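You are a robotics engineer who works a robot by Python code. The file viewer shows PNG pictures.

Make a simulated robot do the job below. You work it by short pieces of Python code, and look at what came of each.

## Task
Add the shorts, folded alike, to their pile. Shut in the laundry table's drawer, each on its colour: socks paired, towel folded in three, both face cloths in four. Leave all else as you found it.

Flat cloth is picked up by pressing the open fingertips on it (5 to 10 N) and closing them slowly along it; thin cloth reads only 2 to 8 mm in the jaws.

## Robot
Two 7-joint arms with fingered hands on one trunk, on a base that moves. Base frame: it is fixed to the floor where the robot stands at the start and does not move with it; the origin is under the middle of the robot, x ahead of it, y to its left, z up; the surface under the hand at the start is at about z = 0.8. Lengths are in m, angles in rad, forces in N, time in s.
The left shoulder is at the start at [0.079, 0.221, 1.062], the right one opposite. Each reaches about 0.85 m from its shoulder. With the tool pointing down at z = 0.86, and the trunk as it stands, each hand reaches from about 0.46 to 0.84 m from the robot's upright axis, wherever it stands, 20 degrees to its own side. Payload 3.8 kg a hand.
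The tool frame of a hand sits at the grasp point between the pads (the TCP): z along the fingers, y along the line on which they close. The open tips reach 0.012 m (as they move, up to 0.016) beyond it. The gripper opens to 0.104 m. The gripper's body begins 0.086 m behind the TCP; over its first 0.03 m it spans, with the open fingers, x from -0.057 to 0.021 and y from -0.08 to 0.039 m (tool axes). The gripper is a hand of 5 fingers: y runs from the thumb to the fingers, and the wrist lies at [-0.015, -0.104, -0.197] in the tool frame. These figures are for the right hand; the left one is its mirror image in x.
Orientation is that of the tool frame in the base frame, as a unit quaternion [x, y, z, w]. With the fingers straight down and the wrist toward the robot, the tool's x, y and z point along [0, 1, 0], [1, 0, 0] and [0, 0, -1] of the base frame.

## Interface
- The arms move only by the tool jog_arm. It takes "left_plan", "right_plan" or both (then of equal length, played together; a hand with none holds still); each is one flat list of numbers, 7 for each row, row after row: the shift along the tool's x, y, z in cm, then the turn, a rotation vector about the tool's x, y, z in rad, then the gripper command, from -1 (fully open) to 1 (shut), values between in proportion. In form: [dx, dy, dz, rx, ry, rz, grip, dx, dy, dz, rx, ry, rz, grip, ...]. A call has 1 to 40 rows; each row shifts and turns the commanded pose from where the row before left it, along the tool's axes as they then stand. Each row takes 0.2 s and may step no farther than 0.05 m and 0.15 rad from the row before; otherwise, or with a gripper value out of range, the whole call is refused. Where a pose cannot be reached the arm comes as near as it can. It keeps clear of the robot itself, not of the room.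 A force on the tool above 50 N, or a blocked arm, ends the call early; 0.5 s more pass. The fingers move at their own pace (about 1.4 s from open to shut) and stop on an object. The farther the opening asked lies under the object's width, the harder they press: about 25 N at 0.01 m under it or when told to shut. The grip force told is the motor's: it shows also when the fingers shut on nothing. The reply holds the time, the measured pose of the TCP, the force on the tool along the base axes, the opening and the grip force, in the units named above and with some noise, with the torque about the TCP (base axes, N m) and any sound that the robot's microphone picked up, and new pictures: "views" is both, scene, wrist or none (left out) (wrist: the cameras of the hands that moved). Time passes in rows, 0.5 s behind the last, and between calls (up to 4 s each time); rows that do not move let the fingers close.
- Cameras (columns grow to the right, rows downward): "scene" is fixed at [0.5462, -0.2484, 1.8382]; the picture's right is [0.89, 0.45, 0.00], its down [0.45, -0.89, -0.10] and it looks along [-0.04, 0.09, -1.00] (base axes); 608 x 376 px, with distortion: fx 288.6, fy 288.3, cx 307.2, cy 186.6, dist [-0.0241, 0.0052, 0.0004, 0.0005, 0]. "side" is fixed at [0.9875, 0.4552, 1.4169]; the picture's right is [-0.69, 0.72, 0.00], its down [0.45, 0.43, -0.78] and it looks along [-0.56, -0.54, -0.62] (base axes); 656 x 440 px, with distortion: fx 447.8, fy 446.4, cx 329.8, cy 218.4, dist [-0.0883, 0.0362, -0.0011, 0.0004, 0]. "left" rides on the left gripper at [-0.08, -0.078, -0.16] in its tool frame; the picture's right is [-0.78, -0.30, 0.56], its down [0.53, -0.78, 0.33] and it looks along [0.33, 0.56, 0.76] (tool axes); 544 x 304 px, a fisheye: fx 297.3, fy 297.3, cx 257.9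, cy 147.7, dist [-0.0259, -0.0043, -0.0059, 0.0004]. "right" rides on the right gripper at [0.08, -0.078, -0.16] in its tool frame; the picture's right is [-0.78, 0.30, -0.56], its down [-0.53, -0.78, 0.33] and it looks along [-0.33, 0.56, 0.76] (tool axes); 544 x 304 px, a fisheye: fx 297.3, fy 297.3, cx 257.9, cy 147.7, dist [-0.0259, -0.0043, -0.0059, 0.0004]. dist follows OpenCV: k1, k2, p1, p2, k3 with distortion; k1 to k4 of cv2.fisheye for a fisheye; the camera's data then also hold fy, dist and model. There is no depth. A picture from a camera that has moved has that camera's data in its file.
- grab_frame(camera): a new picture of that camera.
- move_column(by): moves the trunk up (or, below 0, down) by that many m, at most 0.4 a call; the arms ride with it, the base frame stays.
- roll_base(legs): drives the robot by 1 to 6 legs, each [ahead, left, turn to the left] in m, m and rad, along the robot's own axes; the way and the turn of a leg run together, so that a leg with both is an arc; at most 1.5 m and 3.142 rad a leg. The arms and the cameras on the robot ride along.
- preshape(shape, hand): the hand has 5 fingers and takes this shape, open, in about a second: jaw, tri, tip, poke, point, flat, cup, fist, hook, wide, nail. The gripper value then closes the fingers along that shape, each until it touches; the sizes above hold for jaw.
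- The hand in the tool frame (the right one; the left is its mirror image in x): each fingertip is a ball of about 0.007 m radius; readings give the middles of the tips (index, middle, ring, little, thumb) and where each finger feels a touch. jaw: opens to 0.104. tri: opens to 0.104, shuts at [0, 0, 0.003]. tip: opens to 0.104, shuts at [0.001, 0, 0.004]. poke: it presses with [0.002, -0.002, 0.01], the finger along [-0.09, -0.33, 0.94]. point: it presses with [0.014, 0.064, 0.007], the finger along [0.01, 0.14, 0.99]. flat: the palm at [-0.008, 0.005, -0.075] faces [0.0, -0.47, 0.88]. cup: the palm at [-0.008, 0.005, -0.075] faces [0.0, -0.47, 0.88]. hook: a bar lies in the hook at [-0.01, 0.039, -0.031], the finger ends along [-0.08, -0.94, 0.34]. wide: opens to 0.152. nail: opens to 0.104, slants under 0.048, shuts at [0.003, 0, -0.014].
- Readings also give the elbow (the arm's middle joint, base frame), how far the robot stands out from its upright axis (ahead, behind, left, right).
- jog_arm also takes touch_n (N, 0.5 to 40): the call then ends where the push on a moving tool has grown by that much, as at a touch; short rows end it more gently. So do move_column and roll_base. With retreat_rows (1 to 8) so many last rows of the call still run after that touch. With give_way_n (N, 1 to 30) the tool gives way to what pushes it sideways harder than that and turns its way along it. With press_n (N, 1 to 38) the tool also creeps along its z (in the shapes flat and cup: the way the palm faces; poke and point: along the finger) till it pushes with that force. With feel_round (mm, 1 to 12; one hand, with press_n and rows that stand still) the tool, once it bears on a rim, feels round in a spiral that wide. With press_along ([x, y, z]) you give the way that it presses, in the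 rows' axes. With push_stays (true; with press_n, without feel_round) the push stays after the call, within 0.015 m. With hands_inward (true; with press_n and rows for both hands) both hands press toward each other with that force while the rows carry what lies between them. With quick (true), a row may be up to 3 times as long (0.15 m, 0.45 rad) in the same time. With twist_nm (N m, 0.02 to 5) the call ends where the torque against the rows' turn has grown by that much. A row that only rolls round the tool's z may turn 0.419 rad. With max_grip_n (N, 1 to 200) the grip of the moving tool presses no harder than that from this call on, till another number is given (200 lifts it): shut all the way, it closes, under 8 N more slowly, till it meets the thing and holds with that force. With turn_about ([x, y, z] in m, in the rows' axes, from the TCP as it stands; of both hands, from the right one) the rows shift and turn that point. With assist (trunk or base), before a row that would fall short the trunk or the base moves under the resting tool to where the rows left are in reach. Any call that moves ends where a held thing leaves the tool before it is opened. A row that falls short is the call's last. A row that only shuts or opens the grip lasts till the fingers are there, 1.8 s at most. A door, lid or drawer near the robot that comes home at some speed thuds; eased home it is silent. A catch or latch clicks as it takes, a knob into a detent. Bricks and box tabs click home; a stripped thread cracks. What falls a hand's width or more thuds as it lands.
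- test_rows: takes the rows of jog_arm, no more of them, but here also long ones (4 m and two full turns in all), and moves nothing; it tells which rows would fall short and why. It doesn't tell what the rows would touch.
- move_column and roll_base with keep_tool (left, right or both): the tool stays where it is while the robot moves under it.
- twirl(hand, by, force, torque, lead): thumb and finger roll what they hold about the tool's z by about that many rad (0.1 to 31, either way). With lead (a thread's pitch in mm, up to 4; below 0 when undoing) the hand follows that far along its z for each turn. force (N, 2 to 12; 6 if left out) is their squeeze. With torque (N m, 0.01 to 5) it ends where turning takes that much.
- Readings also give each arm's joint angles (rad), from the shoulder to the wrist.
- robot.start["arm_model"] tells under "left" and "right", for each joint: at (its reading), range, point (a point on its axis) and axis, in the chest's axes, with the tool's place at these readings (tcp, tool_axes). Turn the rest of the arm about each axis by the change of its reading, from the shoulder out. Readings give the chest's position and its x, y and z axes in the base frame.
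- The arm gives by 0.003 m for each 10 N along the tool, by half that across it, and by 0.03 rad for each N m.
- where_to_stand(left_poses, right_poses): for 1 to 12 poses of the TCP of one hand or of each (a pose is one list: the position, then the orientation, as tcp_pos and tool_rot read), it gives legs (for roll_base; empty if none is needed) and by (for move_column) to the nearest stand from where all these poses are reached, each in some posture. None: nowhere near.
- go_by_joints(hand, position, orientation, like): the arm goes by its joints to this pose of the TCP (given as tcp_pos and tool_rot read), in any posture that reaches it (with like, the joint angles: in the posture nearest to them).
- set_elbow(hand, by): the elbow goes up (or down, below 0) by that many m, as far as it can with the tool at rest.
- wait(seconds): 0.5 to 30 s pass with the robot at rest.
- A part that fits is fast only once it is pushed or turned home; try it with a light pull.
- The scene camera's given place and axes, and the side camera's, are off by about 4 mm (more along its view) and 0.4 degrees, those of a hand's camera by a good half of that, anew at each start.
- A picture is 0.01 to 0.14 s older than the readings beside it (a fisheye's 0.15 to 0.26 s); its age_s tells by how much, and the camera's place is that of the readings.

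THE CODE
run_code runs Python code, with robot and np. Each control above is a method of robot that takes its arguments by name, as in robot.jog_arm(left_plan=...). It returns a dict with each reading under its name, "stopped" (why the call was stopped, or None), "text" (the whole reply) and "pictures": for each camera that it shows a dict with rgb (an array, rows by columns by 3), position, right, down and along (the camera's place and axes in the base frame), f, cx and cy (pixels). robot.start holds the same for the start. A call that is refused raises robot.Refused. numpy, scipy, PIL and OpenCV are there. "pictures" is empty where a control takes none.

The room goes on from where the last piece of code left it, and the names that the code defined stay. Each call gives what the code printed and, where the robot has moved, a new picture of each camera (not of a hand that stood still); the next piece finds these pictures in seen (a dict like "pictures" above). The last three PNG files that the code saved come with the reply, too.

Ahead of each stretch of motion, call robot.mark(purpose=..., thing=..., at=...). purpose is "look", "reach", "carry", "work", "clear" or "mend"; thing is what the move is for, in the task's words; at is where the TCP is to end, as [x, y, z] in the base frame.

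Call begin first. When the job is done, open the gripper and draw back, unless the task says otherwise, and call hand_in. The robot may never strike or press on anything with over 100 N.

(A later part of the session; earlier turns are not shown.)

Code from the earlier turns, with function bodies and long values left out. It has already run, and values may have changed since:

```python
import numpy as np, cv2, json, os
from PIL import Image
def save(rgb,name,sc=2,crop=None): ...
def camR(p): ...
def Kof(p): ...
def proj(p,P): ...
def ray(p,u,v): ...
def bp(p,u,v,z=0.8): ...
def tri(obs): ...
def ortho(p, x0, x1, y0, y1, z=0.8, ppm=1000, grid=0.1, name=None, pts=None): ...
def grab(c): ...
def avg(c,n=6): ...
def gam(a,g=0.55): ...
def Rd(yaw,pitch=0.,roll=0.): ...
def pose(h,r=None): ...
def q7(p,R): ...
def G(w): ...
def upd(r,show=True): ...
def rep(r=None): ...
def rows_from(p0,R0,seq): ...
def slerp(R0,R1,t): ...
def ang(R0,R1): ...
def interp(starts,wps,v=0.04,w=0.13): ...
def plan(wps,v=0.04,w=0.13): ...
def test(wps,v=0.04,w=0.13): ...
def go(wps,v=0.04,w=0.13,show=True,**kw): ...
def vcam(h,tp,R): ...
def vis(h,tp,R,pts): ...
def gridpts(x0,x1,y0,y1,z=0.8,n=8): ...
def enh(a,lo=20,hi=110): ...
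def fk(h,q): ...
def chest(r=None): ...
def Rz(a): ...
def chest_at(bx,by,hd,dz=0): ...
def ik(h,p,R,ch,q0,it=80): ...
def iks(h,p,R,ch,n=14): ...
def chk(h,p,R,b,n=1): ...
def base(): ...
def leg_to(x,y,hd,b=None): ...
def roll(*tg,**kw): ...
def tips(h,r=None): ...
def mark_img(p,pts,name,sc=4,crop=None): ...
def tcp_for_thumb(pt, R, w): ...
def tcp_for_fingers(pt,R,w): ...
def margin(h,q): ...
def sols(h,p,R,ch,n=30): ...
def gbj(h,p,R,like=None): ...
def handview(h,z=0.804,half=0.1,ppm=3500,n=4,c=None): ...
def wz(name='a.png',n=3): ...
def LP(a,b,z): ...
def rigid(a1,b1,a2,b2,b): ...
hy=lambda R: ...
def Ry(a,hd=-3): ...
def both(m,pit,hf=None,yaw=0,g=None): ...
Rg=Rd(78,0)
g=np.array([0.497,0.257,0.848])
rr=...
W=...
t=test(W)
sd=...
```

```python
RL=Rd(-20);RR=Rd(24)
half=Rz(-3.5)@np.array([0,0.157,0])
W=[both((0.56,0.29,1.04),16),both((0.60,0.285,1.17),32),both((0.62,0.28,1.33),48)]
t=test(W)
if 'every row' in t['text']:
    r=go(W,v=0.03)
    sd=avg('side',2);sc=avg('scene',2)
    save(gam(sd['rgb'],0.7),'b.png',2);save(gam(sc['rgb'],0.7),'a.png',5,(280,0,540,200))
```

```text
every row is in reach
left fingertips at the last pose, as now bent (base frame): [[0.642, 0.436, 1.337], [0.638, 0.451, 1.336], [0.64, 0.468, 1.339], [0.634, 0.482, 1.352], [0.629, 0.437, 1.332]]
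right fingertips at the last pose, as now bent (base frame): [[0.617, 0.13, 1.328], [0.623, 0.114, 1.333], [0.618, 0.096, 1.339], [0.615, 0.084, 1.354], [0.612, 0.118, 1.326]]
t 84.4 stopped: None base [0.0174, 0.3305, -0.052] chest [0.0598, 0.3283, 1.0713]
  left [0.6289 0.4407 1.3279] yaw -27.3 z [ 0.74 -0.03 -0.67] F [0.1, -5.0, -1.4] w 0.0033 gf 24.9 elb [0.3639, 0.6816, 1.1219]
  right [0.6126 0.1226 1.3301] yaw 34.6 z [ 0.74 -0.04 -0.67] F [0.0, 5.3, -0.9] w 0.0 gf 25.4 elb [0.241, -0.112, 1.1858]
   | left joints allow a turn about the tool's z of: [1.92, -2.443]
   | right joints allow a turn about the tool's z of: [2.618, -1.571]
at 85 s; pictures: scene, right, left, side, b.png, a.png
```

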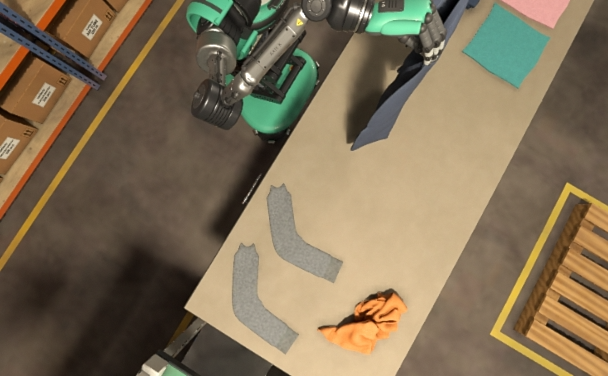

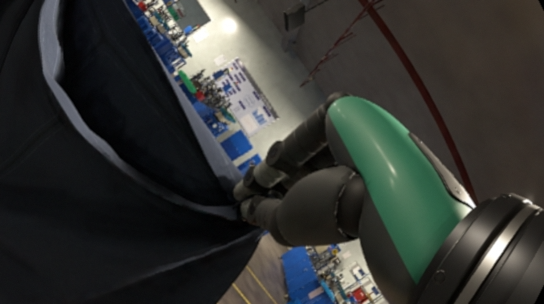

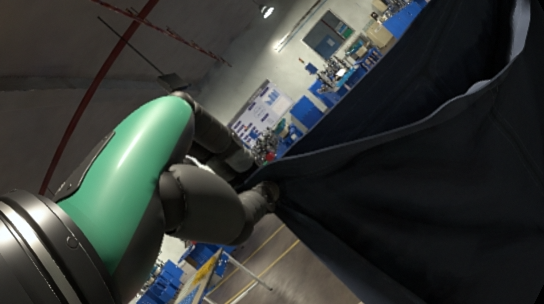

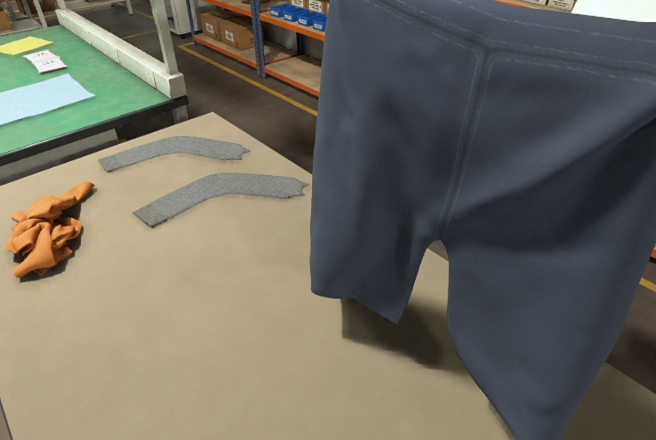

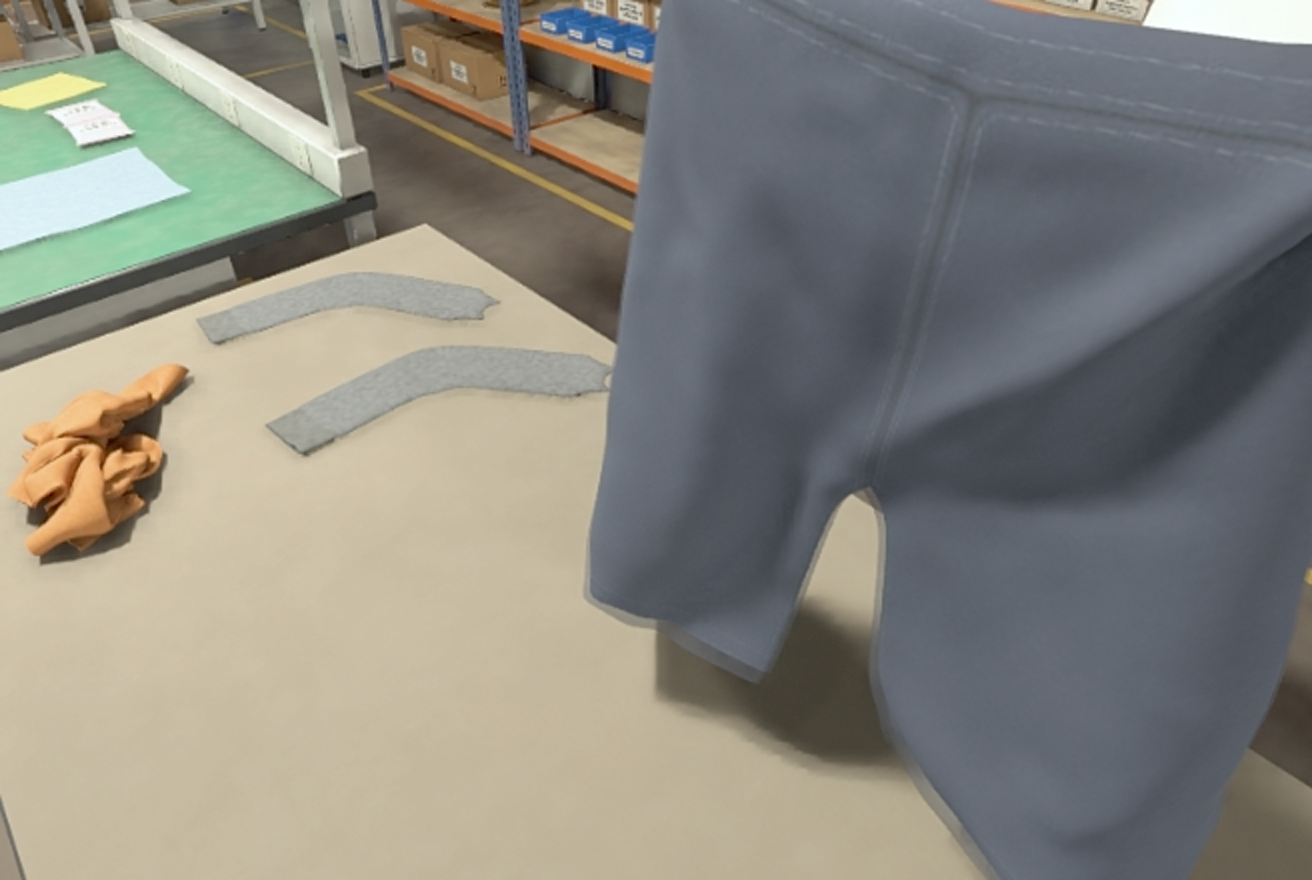

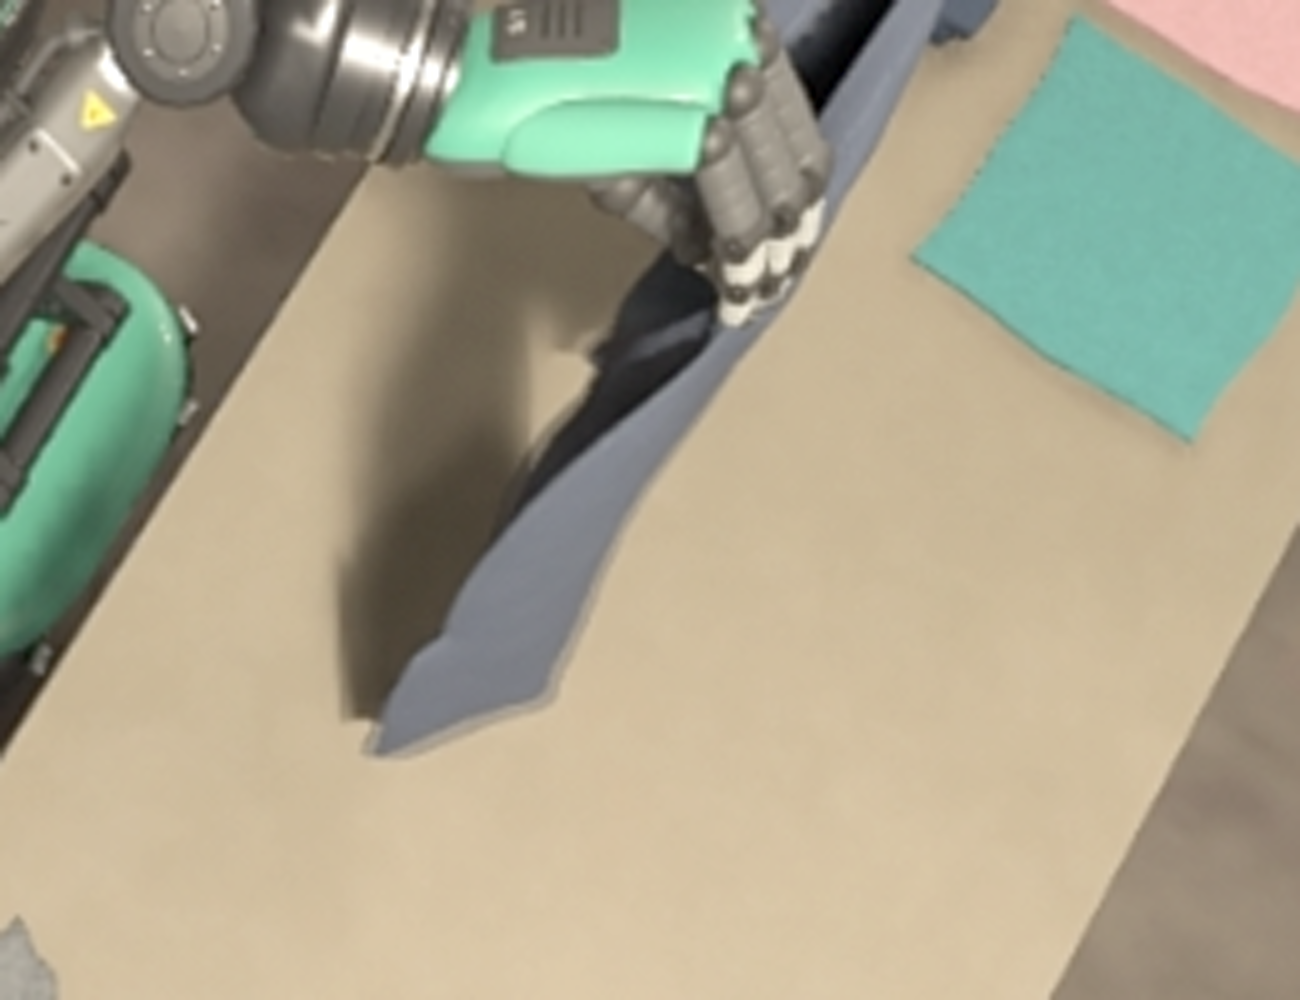

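```python
robot.mark(purpose='mend',thing='shorts, lay them flat again',at=[0.89,0.03,0.83])
r=roll((-0.30,0.265,-3))
pl,_=pose('left');pr,_=pose('right');m=(pl+pr)/2;print(m)
half=Rz(-3.5)@np.array([0,0.156,0])
W=[both((0.31,m[1],1.2),36),both((0.35,m[1]-0.002,1.05),22),both((0.42,m[1]-0.006,0.94),12),both((0.49,m[1]-0.01,0.885),6)]
t=test(W)
if 'every row' in t['text']:
    r=go(W,v=0.03)
```

```text
t 87.6 stopped: None base [-0.2985, 0.2628, -0.05] chest [-0.2578, 0.2613, 1.0716]
  left [0.3093 0.3754 1.329 ] yaw -27.2 z [ 0.75 -0.03 -0.66] F [-1.1, -4.7, -1.0] w 0.0033 gf 24.6 elb [0.0449, 0.6173, 1.1221]
  right [0.2924 0.059  1.331 ] yaw 35.1 z [ 0.74 -0.04 -0.67] F [-0.1, 5.0, -1.5] w 0.0 gf 25.4 elb [-0.0728, -0.1769, 1.183]
[0.3009 0.2172 1.33  ]
every row is in reach
left fingertips at the last pose, as now bent (base frame): [[0.513, 0.357, 0.88], [0.509, 0.371, 0.883], [0.512, 0.388, 0.884], [0.518, 0.402, 0.898], [0.5, 0.358, 0.885]]
right fingertips at the last pose, as now bent (base frame): [[0.484, 0.059, 0.881], [0.494, 0.041, 0.88], [0.492, 0.026, 0.887], [0.5, 0.012, 0.9], [0.48, 0.047, 0.882]]
t 92.1 stopped: None base [-0.2981, 0.2629, -0.05] chest [-0.2575, 0.262, 1.0708]
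  left [0.5015 0.3614 0.8833] yaw -20.3 z [ 0.11 -0.01 -0.99] F [-0.6, -1.0, -0.4] w 0.0031 gf 25.1 elb [0.0807, 0.5175, 1.012]
  right [0.4841 0.055  0.8842] yaw 24.2 z [ 0.1  -0.   -0.99] F [-1.2, 0.5, -1.1] w 0.0 gf 24.8 elb [0.049, -0.0486, 1.0555]
   | left joints allow a turn about the tool's z of: [0.349, -1.047]
   | right joints allow a turn about the tool's z of: [1.222, -0.175]
at 92 s; pictures: scene, right, left, side
```

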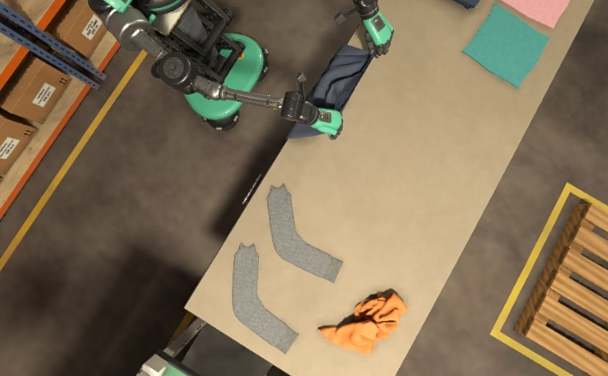

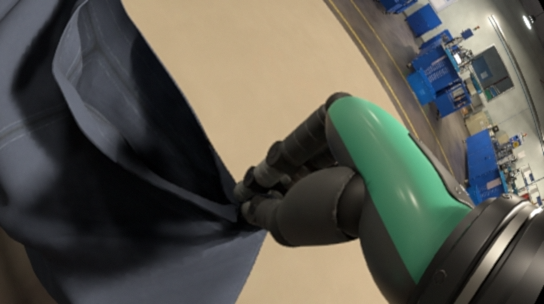

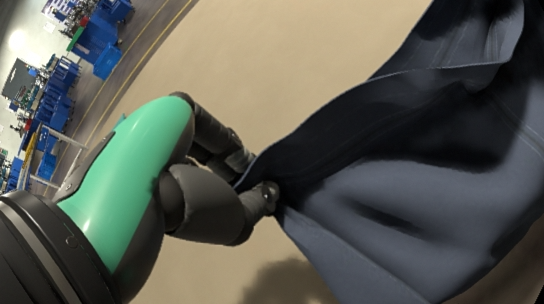

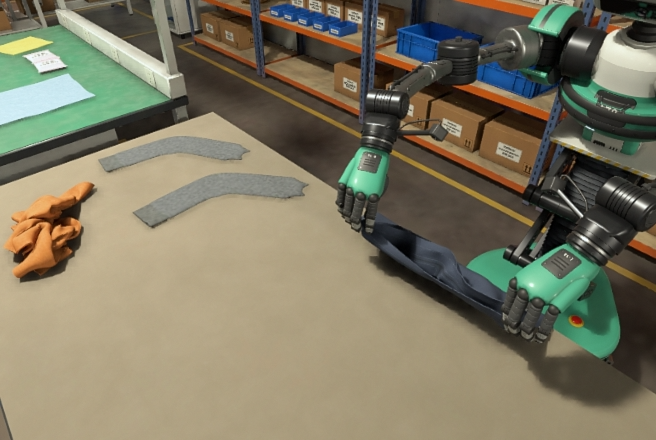

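```python
r=roll((0.10,0.24,-3))
pl,_=pose('left');pr,_=pose('right');m=(pl+pr)/2;print(m)
half=Rz(-4)@np.array([0,0.158,0])
W=[both((m[0]+0.015,m[1],0.83),6)]
t=test(W)
if 'every row' in t['text']:
    r=go(W,v=0.02)
sc=avg('scene',4)
ortho(sc,0.3,1.05,-0.2,0.62,z=0.805,ppm=1300,grid=0.05,name='a.png')
```

```text
t 100.4 stopped: None base [0.0848, 0.2412, -0.061] chest [0.1276, 0.2372, 1.0706]
  left [0.8864 0.3323 0.8829] yaw -20.9 z [ 0.11 -0.01 -0.99] F [0.1, -1.4, -0.1] w 0.001 gf 25.2 elb [0.4652, 0.4948, 1.014]
  right [0.8683 0.0249 0.8833] yaw 23.7 z [ 0.1  -0.01 -0.99] F [-0.1, 2.0, -0.8] w 0.0 gf 24.5 elb [0.4304, -0.082, 1.057]
[0.8773 0.1786 0.8831]
every row is in reach
left fingertips at the last pose, as now bent (base frame): [[0.915, 0.33, 0.826], [0.911, 0.346, 0.829], [0.914, 0.362, 0.83], [0.92, 0.376, 0.844], [0.903, 0.331, 0.831]]
right fingertips at the last pose, as now bent (base frame): [[0.882, 0.029, 0.826], [0.891, 0.011, 0.825], [0.89, -0.005, 0.832], [0.898, -0.018, 0.845], [0.879, 0.016, 0.828]]
t 101.7 stopped: None base [0.0846, 0.2412, -0.061] chest [0.1269, 0.2377, 1.0699]
  left [0.9003 0.3368 0.8322] yaw -20.3 z [ 0.11 -0.01 -0.99] F [-0.6, -3.5, -0.4] w 0.001 gf 25.1 elb [0.4631, 0.4612, 1.0089]
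  right [0.878  0.0223 0.8292] yaw 24.5 z [ 0.1  -0.01 -0.99] F [0.1, 3.7, -0.1] w 0.0 gf 25.2 elb [0.439, -0.0354, 1.0342]
   | left joints allow a turn about the tool's z of: [0.0, -0.698]
   | right joints allow a turn about the tool's z of: [0.0, 0.0]
at 102 s; pictures: scene, right, left, side, a.png
```

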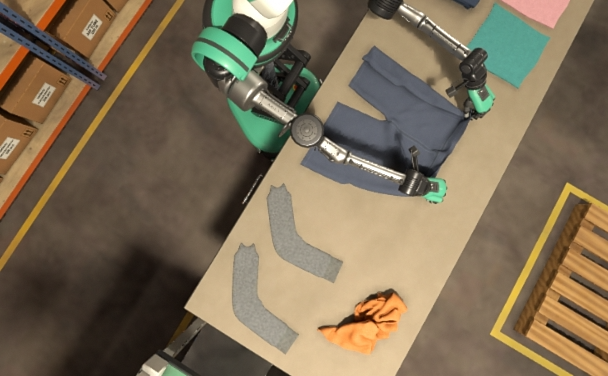

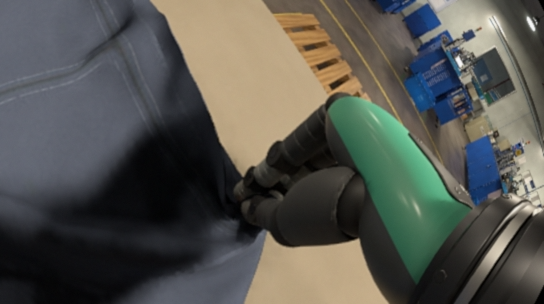

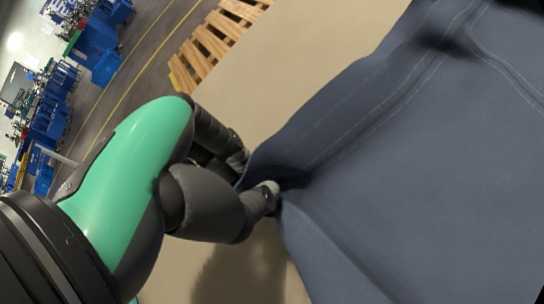

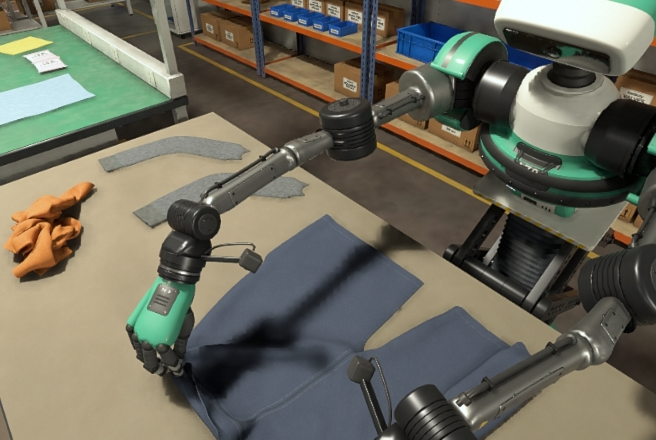

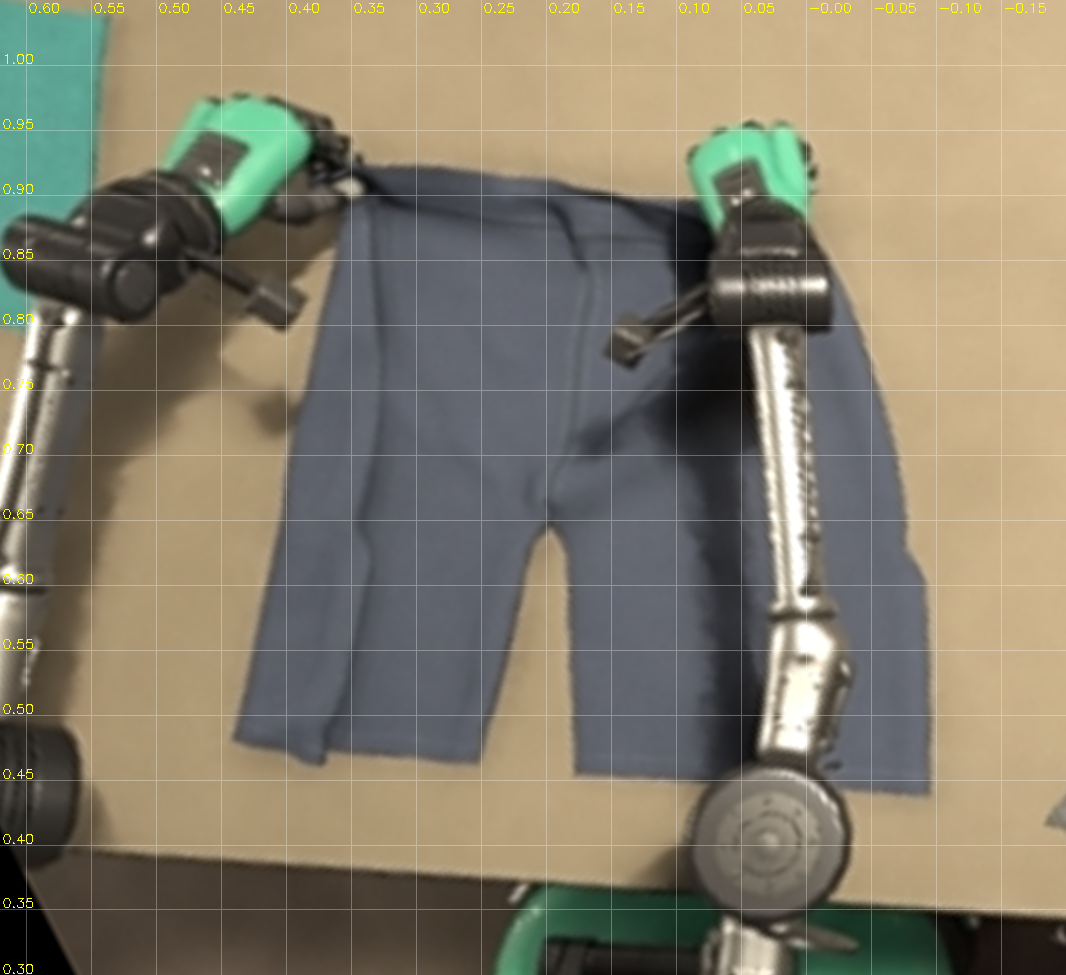

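```python
robot.mark(purpose='clear',thing='shorts',at=[0.75,0.45,0.93])
pl,_=pose('left');pr,_=pose('right')
W=[{'left':(pl+[0.002,-0.002,0.002],None,G(0.05)),'right':(pr+[0.002,0.002,0.002],None,G(0.05)),'n':4},
   {'left':(pl+[0.0,0.02,0.05],),'right':(pr+[0.0,-0.02,0.05],),'n':2},
   {'left':((0.74,0.50,0.95),Rd(-45)),'right':((0.70,-0.13,0.95),Rd(40))}]
t=test(W)
r=go(W)
sc=avg('scene',4);sd=avg('side',3)
ortho(sc,0.3,1.05,-0.2,0.62,z=0.805,ppm=1300,grid=0.05,name='a.png')
save(gam(sd['rgb'],0.7),'b.png',3,(130,190,656,440))
```

```text
every row is in reach
left fingertips at the last pose, as now bent (base frame): [[0.75, 0.488, 0.943], [0.752, 0.503, 0.946], [0.763, 0.517, 0.947], [0.775, 0.526, 0.96], [0.74, 0.493, 0.949]]
right fingertips at the last pose, as now bent (base frame): [[0.7, -0.123, 0.946], [0.714, -0.138, 0.944], [0.717, -0.153, 0.951], [0.73, -0.164, 0.963], [0.701, -0.136, 0.948]]
t 107.8 stopped: None base [0.0846, 0.2412, -0.061] chest [0.1269, 0.2378, 1.0703]
  left [0.7429 0.5013 0.9497] yaw -44.7 z [-0.  0. -1.] F [-1.1, 0.3, -0.7] w 0.0484 gf 0.0 elb [0.3899, 0.6489, 1.0037]
  right [ 0.7038 -0.1303  0.9513] yaw 39.8 z [-0.  0. -1.] F [0.0, -0.2, 0.2] w 0.0493 gf 0.0 elb [0.3179, -0.2298, 1.0624]
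   | left joints allow a turn about the tool's z of: [0.873, -2.793]
   | right joints allow a turn about the tool's z of: [2.967, -0.698]
at 108 s; pictures: scene, right, left, side, a.png, b.png
```

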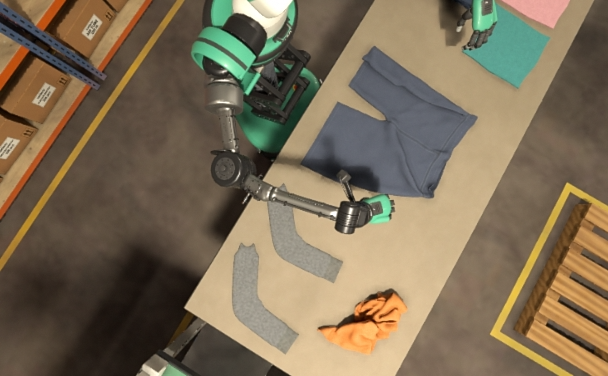

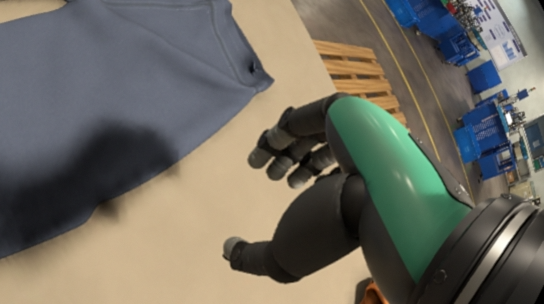

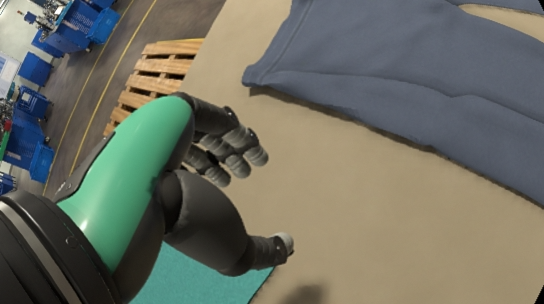

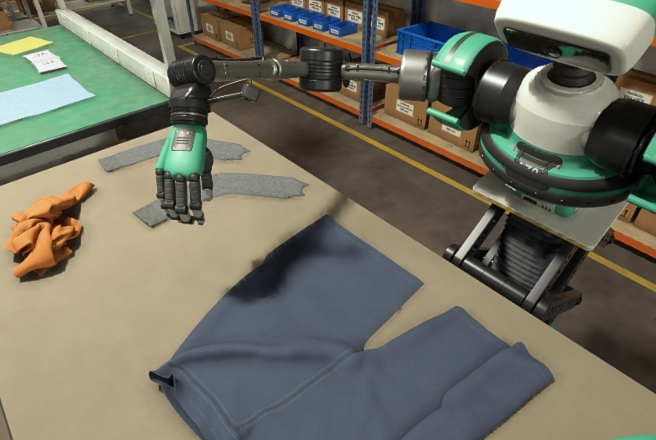

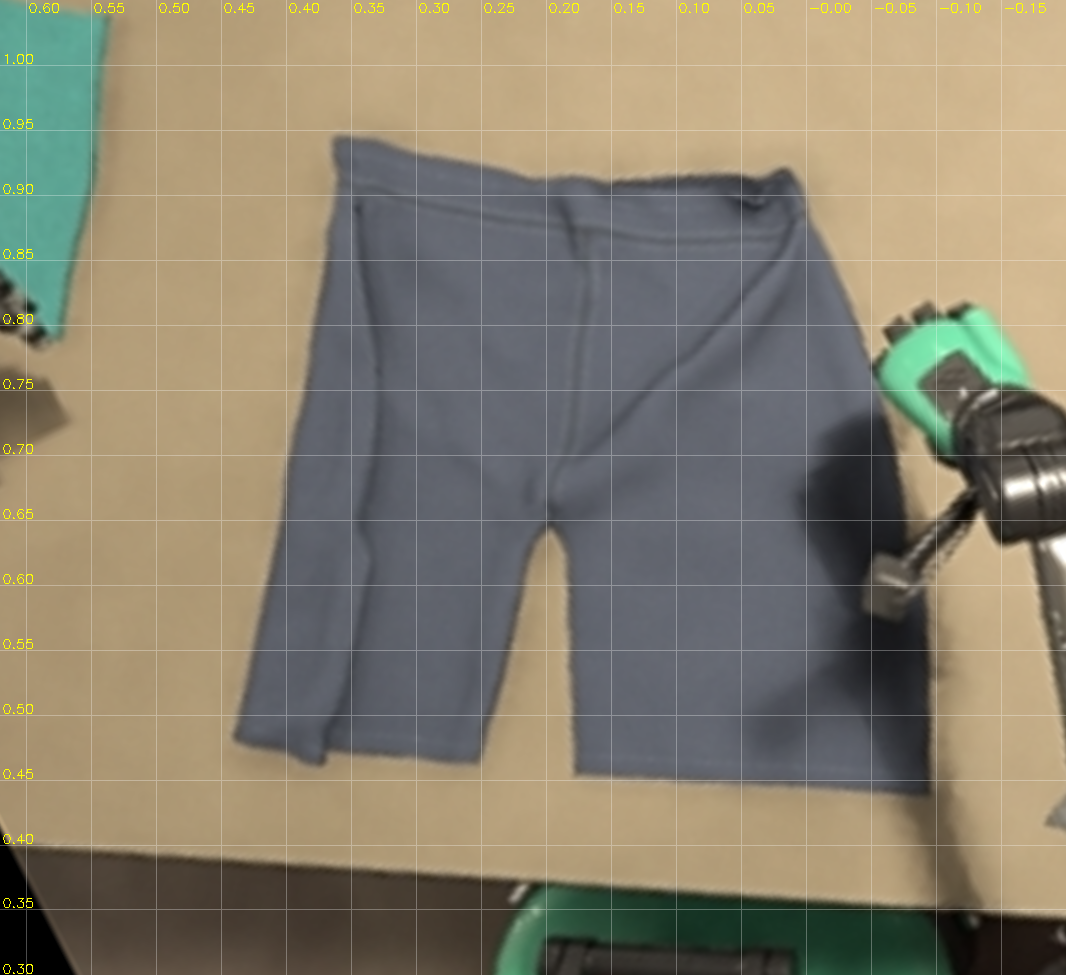

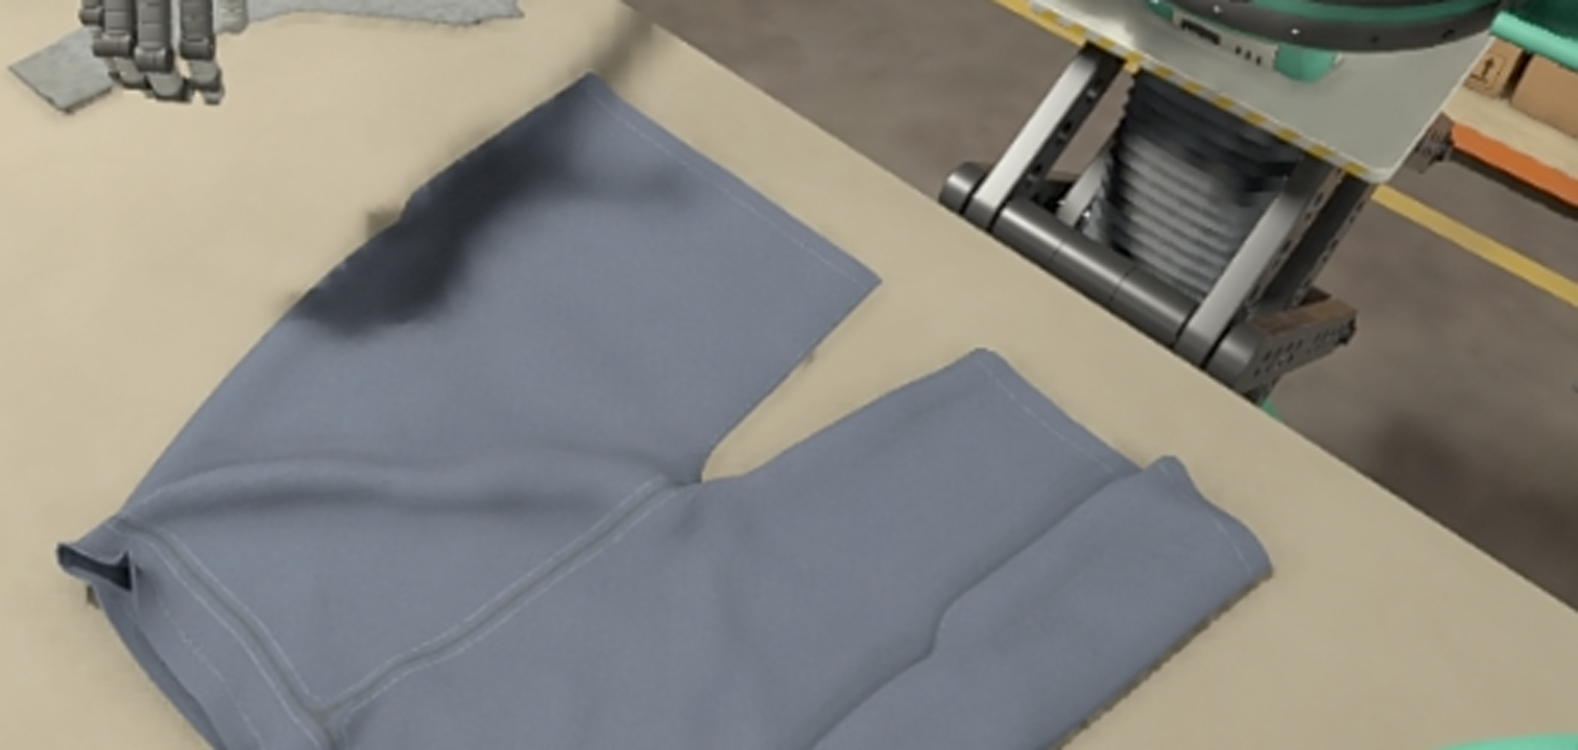

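```python
robot.mark(purpose='mend',thing='shorts, turned-over left rim',at=[0.49,0.378,0.82])
Rg=Rd(-88,-5);g=np.array([0.492,0.378,0.84])
W=[{'left':((0.56,0.42,0.90),Rd(-75),G(0.042)),'right':((0.60,-0.12,0.93),Rd(60),G(0.04))},{'left':(g,Rg)}]
t=test(W+[{'left':(g+[0,0,-0.025],)},{'left':((0.5,0.46,0.89),)},{'left':((0.515,0.51,0.83),)}])
if 'every row' in t['text']:
    r=go(W)
    a,l3=handview('left',z=0.81)
    Image.fromarray(gam(a,0.7)).save('a.png')
```

```text
every row is in reach
left fingertips at the last pose, as now bent (base frame): [[0.509, 0.474, 0.822], [0.526, 0.475, 0.822], [0.543, 0.475, 0.826], [0.558, 0.472, 0.838], [0.513, 0.539, 0.828]]
right fingertips at the last pose, as now bent (base frame): [[0.608, -0.091, 0.926], [0.623, -0.099, 0.927], [0.637, -0.106, 0.93], [0.652, -0.113, 0.942], [0.581, -0.15, 0.926]]
t 110.1 stopped: None base [0.0846, 0.2412, -0.061] chest [0.1267, 0.2369, 1.0702]
  left [0.4913 0.3697 0.8405] yaw -88.1 z [-0.    0.08 -1.  ] F [0.6, 0.5, -0.7] w 0.0418 gf 0.1 elb [0.3024, 0.7034, 0.9631]
  right [ 0.6005 -0.1212  0.928 ] yaw 59.9 z [ 0.  0. -1.] F [-0.4, -0.3, -0.1] w 0.0396 gf 0.1 elb [0.2403, -0.2638, 1.0571]
   | left joints allow a turn about the tool's z of: [2.967, -0.698]
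   | right joints allow a turn about the tool's z of: [3.84, -2.094]
at 110 s; pictures: scene, right, left, side, a.png
```

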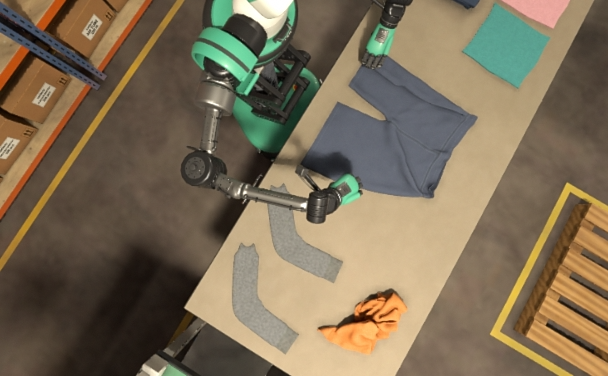

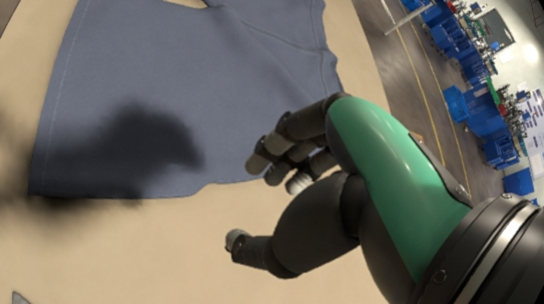

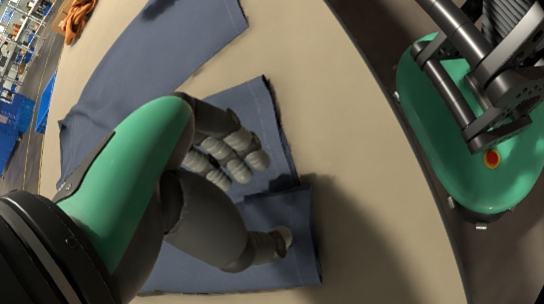

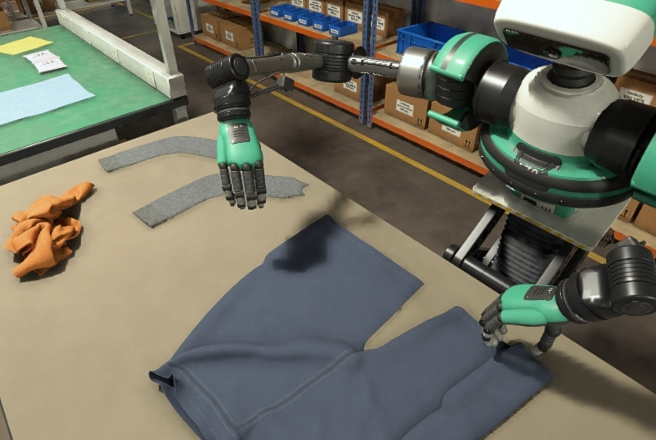

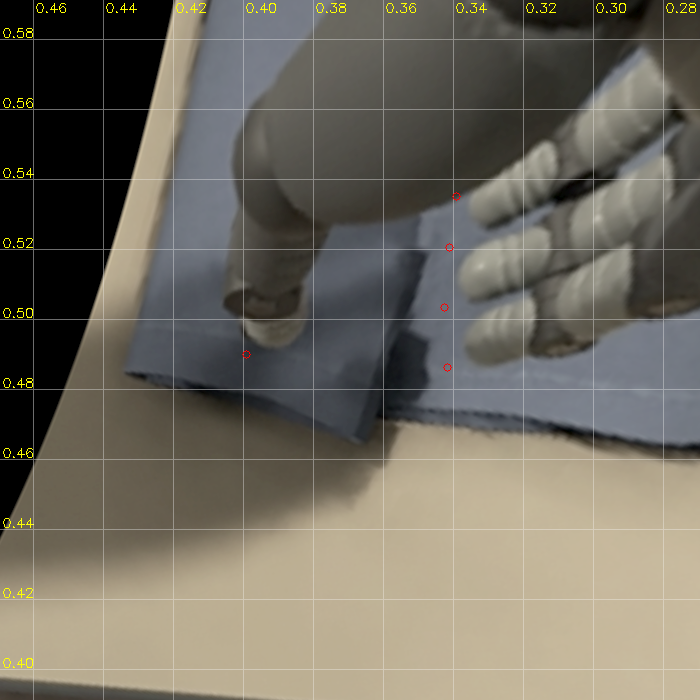

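```python
r=robot.wait(seconds=0.5);upd(r,False)
pl,_=pose('left');print(pl)
g=np.array([0.490,0.372,0.8195])
r=go([{'left':(g,Rg)}],v=0.012)
r=go([{'left':(g+[0,0.014,0.0],None,1),'n':7},{'left':(None,),'n':3},{'left':((0.492,0.395,0.85),),'n':3}])
sd=avg('side',3);ll=avg('left',3)
save(gam(sd['rgb'],0.7),'b.png',5,(420,260,620,420));save(gam(ll['rgb'],0.6),'a.png',4,(150,80,400,304))
```

```text
[0.4913 0.3698 0.8402]
t 111.3 stopped: None base [0.0846, 0.2412, -0.061] chest [0.1267, 0.2371, 1.0702]
  left [0.4912 0.3768 0.818 ] yaw -87.8 z [ 0.    0.09 -1.  ] F [0.6, -0.8, 0.2] w 0.0418 gf 0.2 elb [0.2862, 0.7096, 0.9627]
  right [ 0.6005 -0.121   0.9281] yaw 59.9 z [ 0.  0. -1.] F [-0.7, -0.1, -0.6] w 0.0396 gf 0.0 elb [0.2387, -0.269, 1.0546]
   | left joints allow a turn about the tool's z of: [2.967, -0.698]
t 114.3 stopped: None base [0.0846, 0.2412, -0.061] chest [0.1268, 0.237, 1.0702]
  left [0.4913 0.3967 0.8489] yaw -87.8 z [ 0.    0.09 -1.  ] F [0.3, -0.1, -0.3] w 0.0051 gf 24.8 elb [0.2822, 0.7192, 0.9804]
  right [ 0.6006 -0.1211  0.928 ] yaw 59.9 z [ 0.  0. -1.] F [-0.2, 0.0, -0.4] w 0.0396 gf 0.0 elb [0.2387, -0.269, 1.0546]
   | left joints allow a turn about the tool's z of: [2.793, -0.698]
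at 115 s; pictures: scene, left, side, b.png, a.png
```

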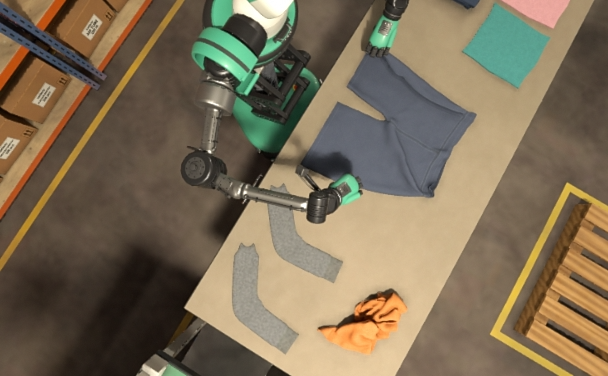

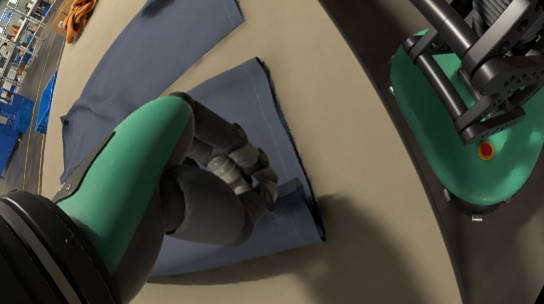

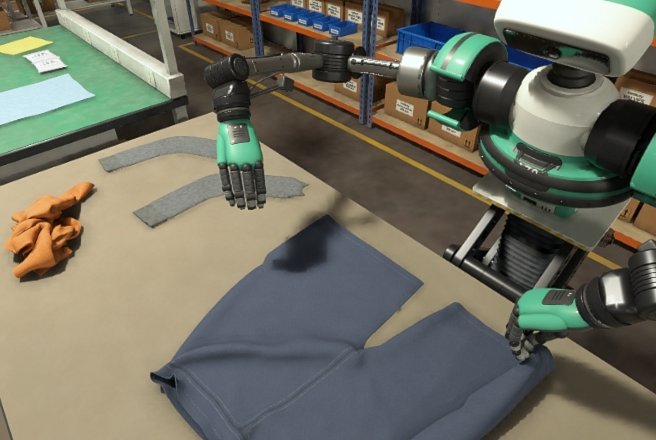

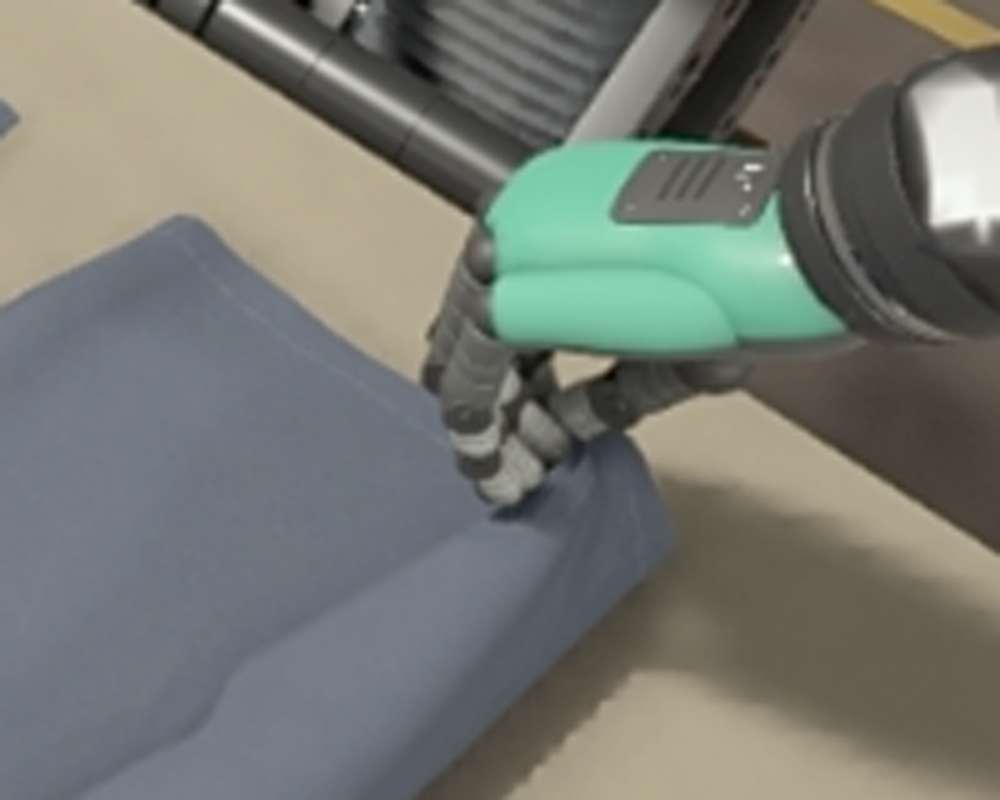

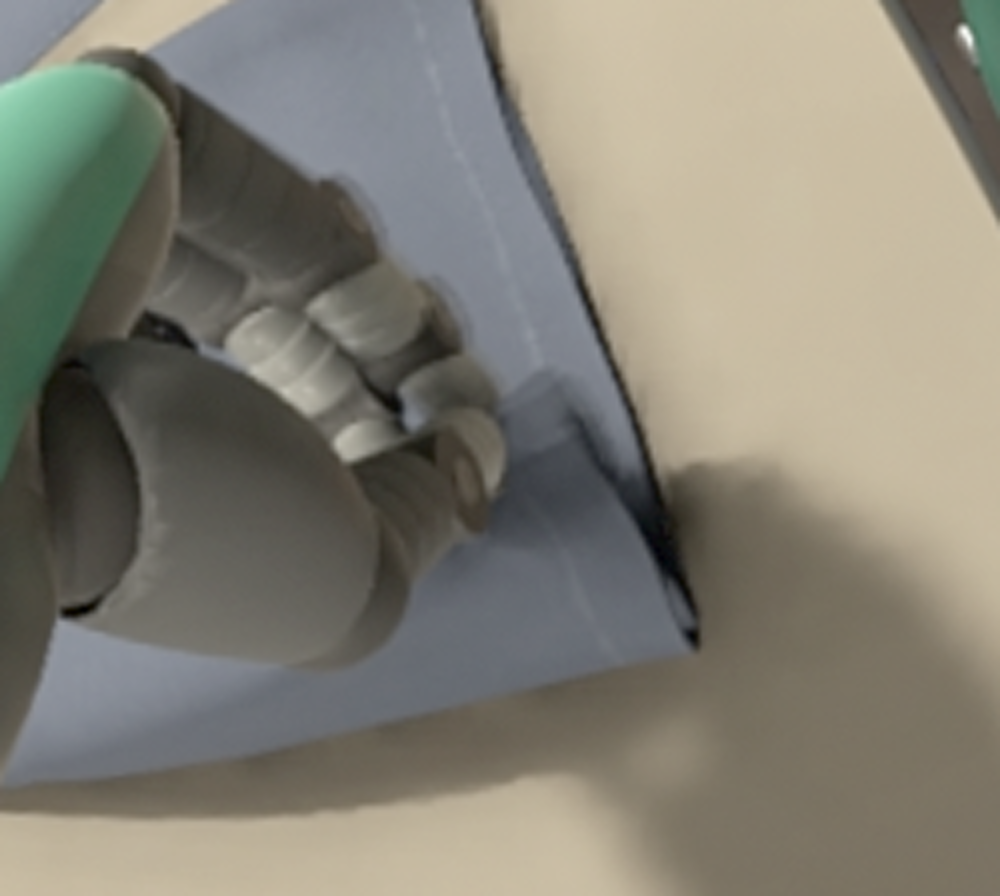

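```python
W=[{'left':((0.50,0.43,0.885),Rd(-88,0))},{'left':((0.508,0.475,0.875),Rd(-88,8))},{'left':((0.516,0.515,0.832),Rd(-88,16))}]
t=test(W)
if 'every row' in t['text']:
    r=go(W,v=0.022)
    sc=avg('scene',4)
    ortho(sc,0.3,1.05,-0.2,0.62,z=0.805,ppm=1300,grid=0.05,name='a.png')
```

```text
every row is in reach
left fingertips at the last pose, as now bent (base frame): [[0.509, 0.498, 0.832], [0.527, 0.511, 0.832], [0.544, 0.512, 0.834], [0.558, 0.513, 0.846], [0.513, 0.506, 0.839]]
t 119.1 stopped: None base [0.0846, 0.2412, -0.061] chest [0.1267, 0.2369, 1.0706]
  left [0.5145 0.5144 0.8345] yaw -88.2 z [ 0.01 -0.27 -0.96] F [0.7, -1.5, -0.6] w 0.0 gf 24.9 elb [0.2148, 0.7458, 1.0754]
  right [ 0.6007 -0.1212  0.928 ] yaw 59.9 z [ 0.  0. -1.] F [0.3, 0.1, 0.5] w 0.0396 gf 0.1 elb [0.2413, -0.2634, 1.0573]
   | left joints allow a turn about the tool's z of: [2.094, -1.571]
at 119 s; pictures: scene, left, side, a.png
```

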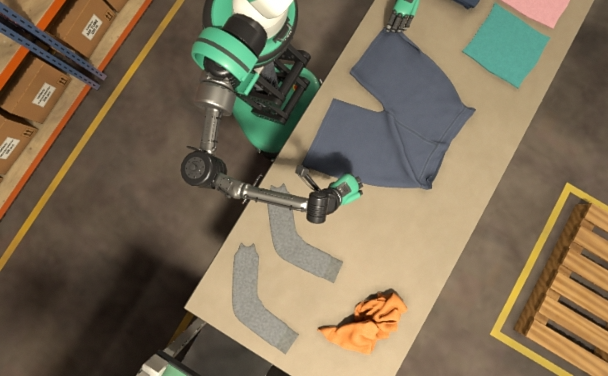

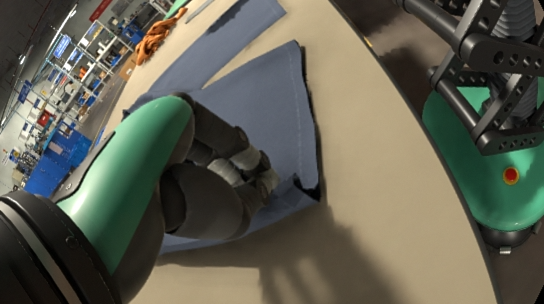

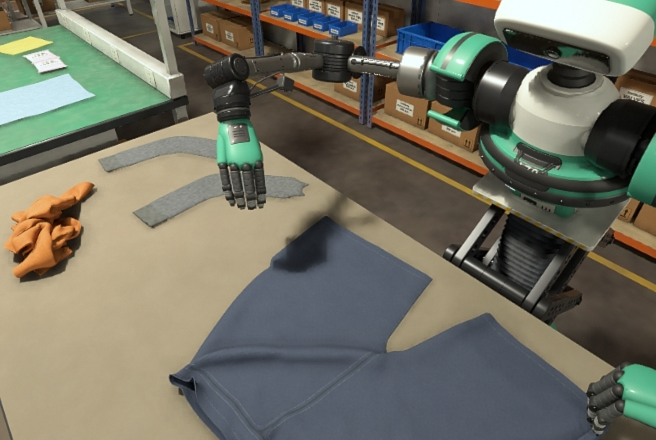

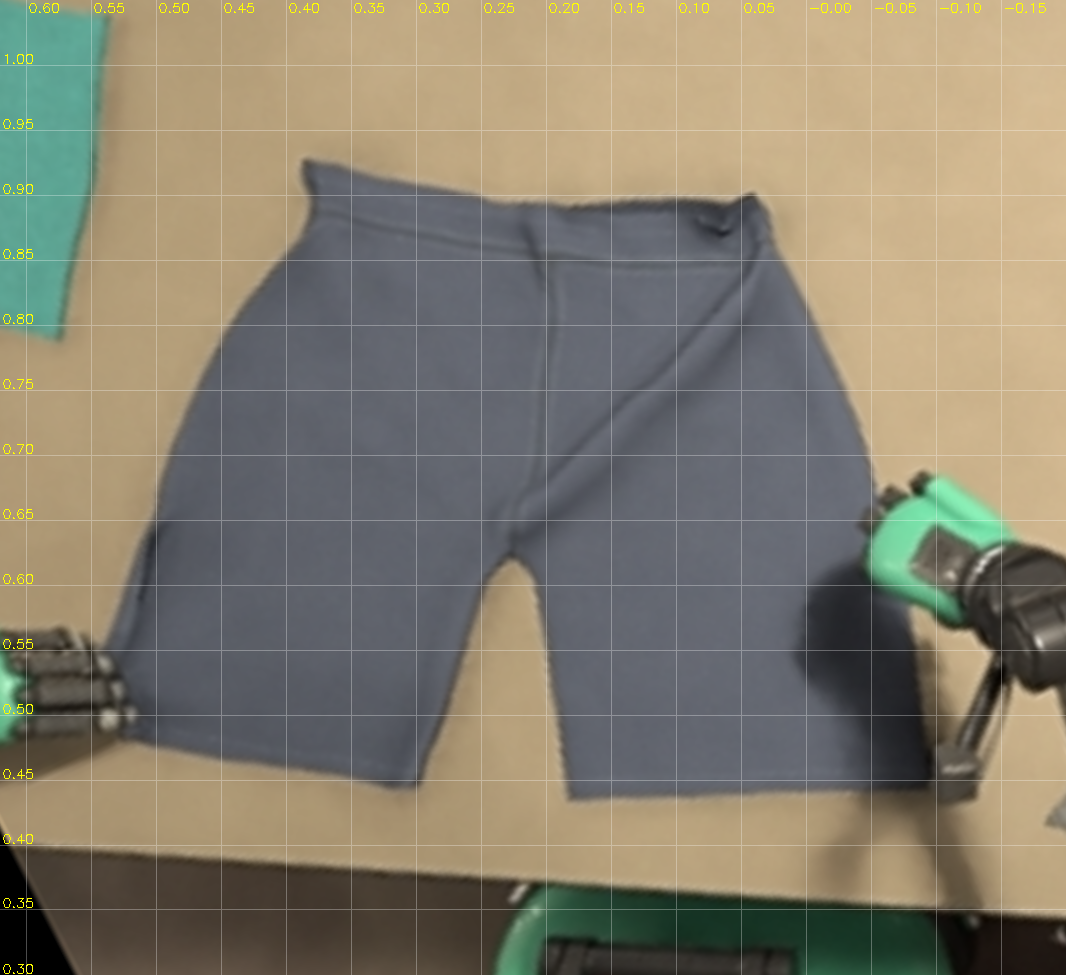

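```python
robot.mark(purpose='clear',thing='shorts',at=[0.55,0.53,0.92])
pl,Rl=pose('left')
W=[{'left':(pl+[0,-0.008,-0.004],),'n':2},{'left':(pl+[0,0.004,-0.002],None,G(0.04)),'n':4},{'left':(pl+[0,0.02,0.03],),'n':2},{'left':((0.62,0.52,0.94),Rd(-50,0)),'right':((0.52,-0.02,0.94),Rd(100),G(0.038))}]
t=test(W)
r=go(W)
sc=avg('scene',6)
ortho(sc,0.3,1.05,-0.2,0.62,z=0.805,ppm=1300,grid=0.05,name='a.png')
```

```text
every row is in reach
left fingertips at the last pose, as now bent (base frame): [[0.624, 0.504, 0.933], [0.631, 0.525, 0.937], [0.644, 0.535, 0.939], [0.655, 0.544, 0.951], [0.624, 0.511, 0.942]]
right fingertips at the last pose, as now bent (base frame): [[0.506, 0.005, 0.938], [0.522, 0.008, 0.938], [0.538, 0.011, 0.942], [0.554, 0.016, 0.954], [0.521, -0.048, 0.939]]
t 122.8 stopped: None base [0.0846, 0.2412, -0.061] chest [0.1265, 0.237, 1.0706]
  left [0.6206 0.519  0.9389] yaw -49.7 z [-0.  0. -1.] F [-0.6, 0.9, -0.3] w 0.0387 gf 0.0 elb [0.2853, 0.7239, 1.0034]
  right [ 0.5173 -0.0206  0.9416] yaw 100.3 z [-0.  0. -1.] F [-0.6, -0.2, -0.5] w 0.0378 gf 0.1 elb [0.2653, -0.2556, 1.0518]
   | left joints allow a turn about the tool's z of: [2.443, -3.316]
   | right joints allow a turn about the tool's z of: [4.014, -2.094]
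at 123 s; pictures: scene, right, left, side, a.png
```

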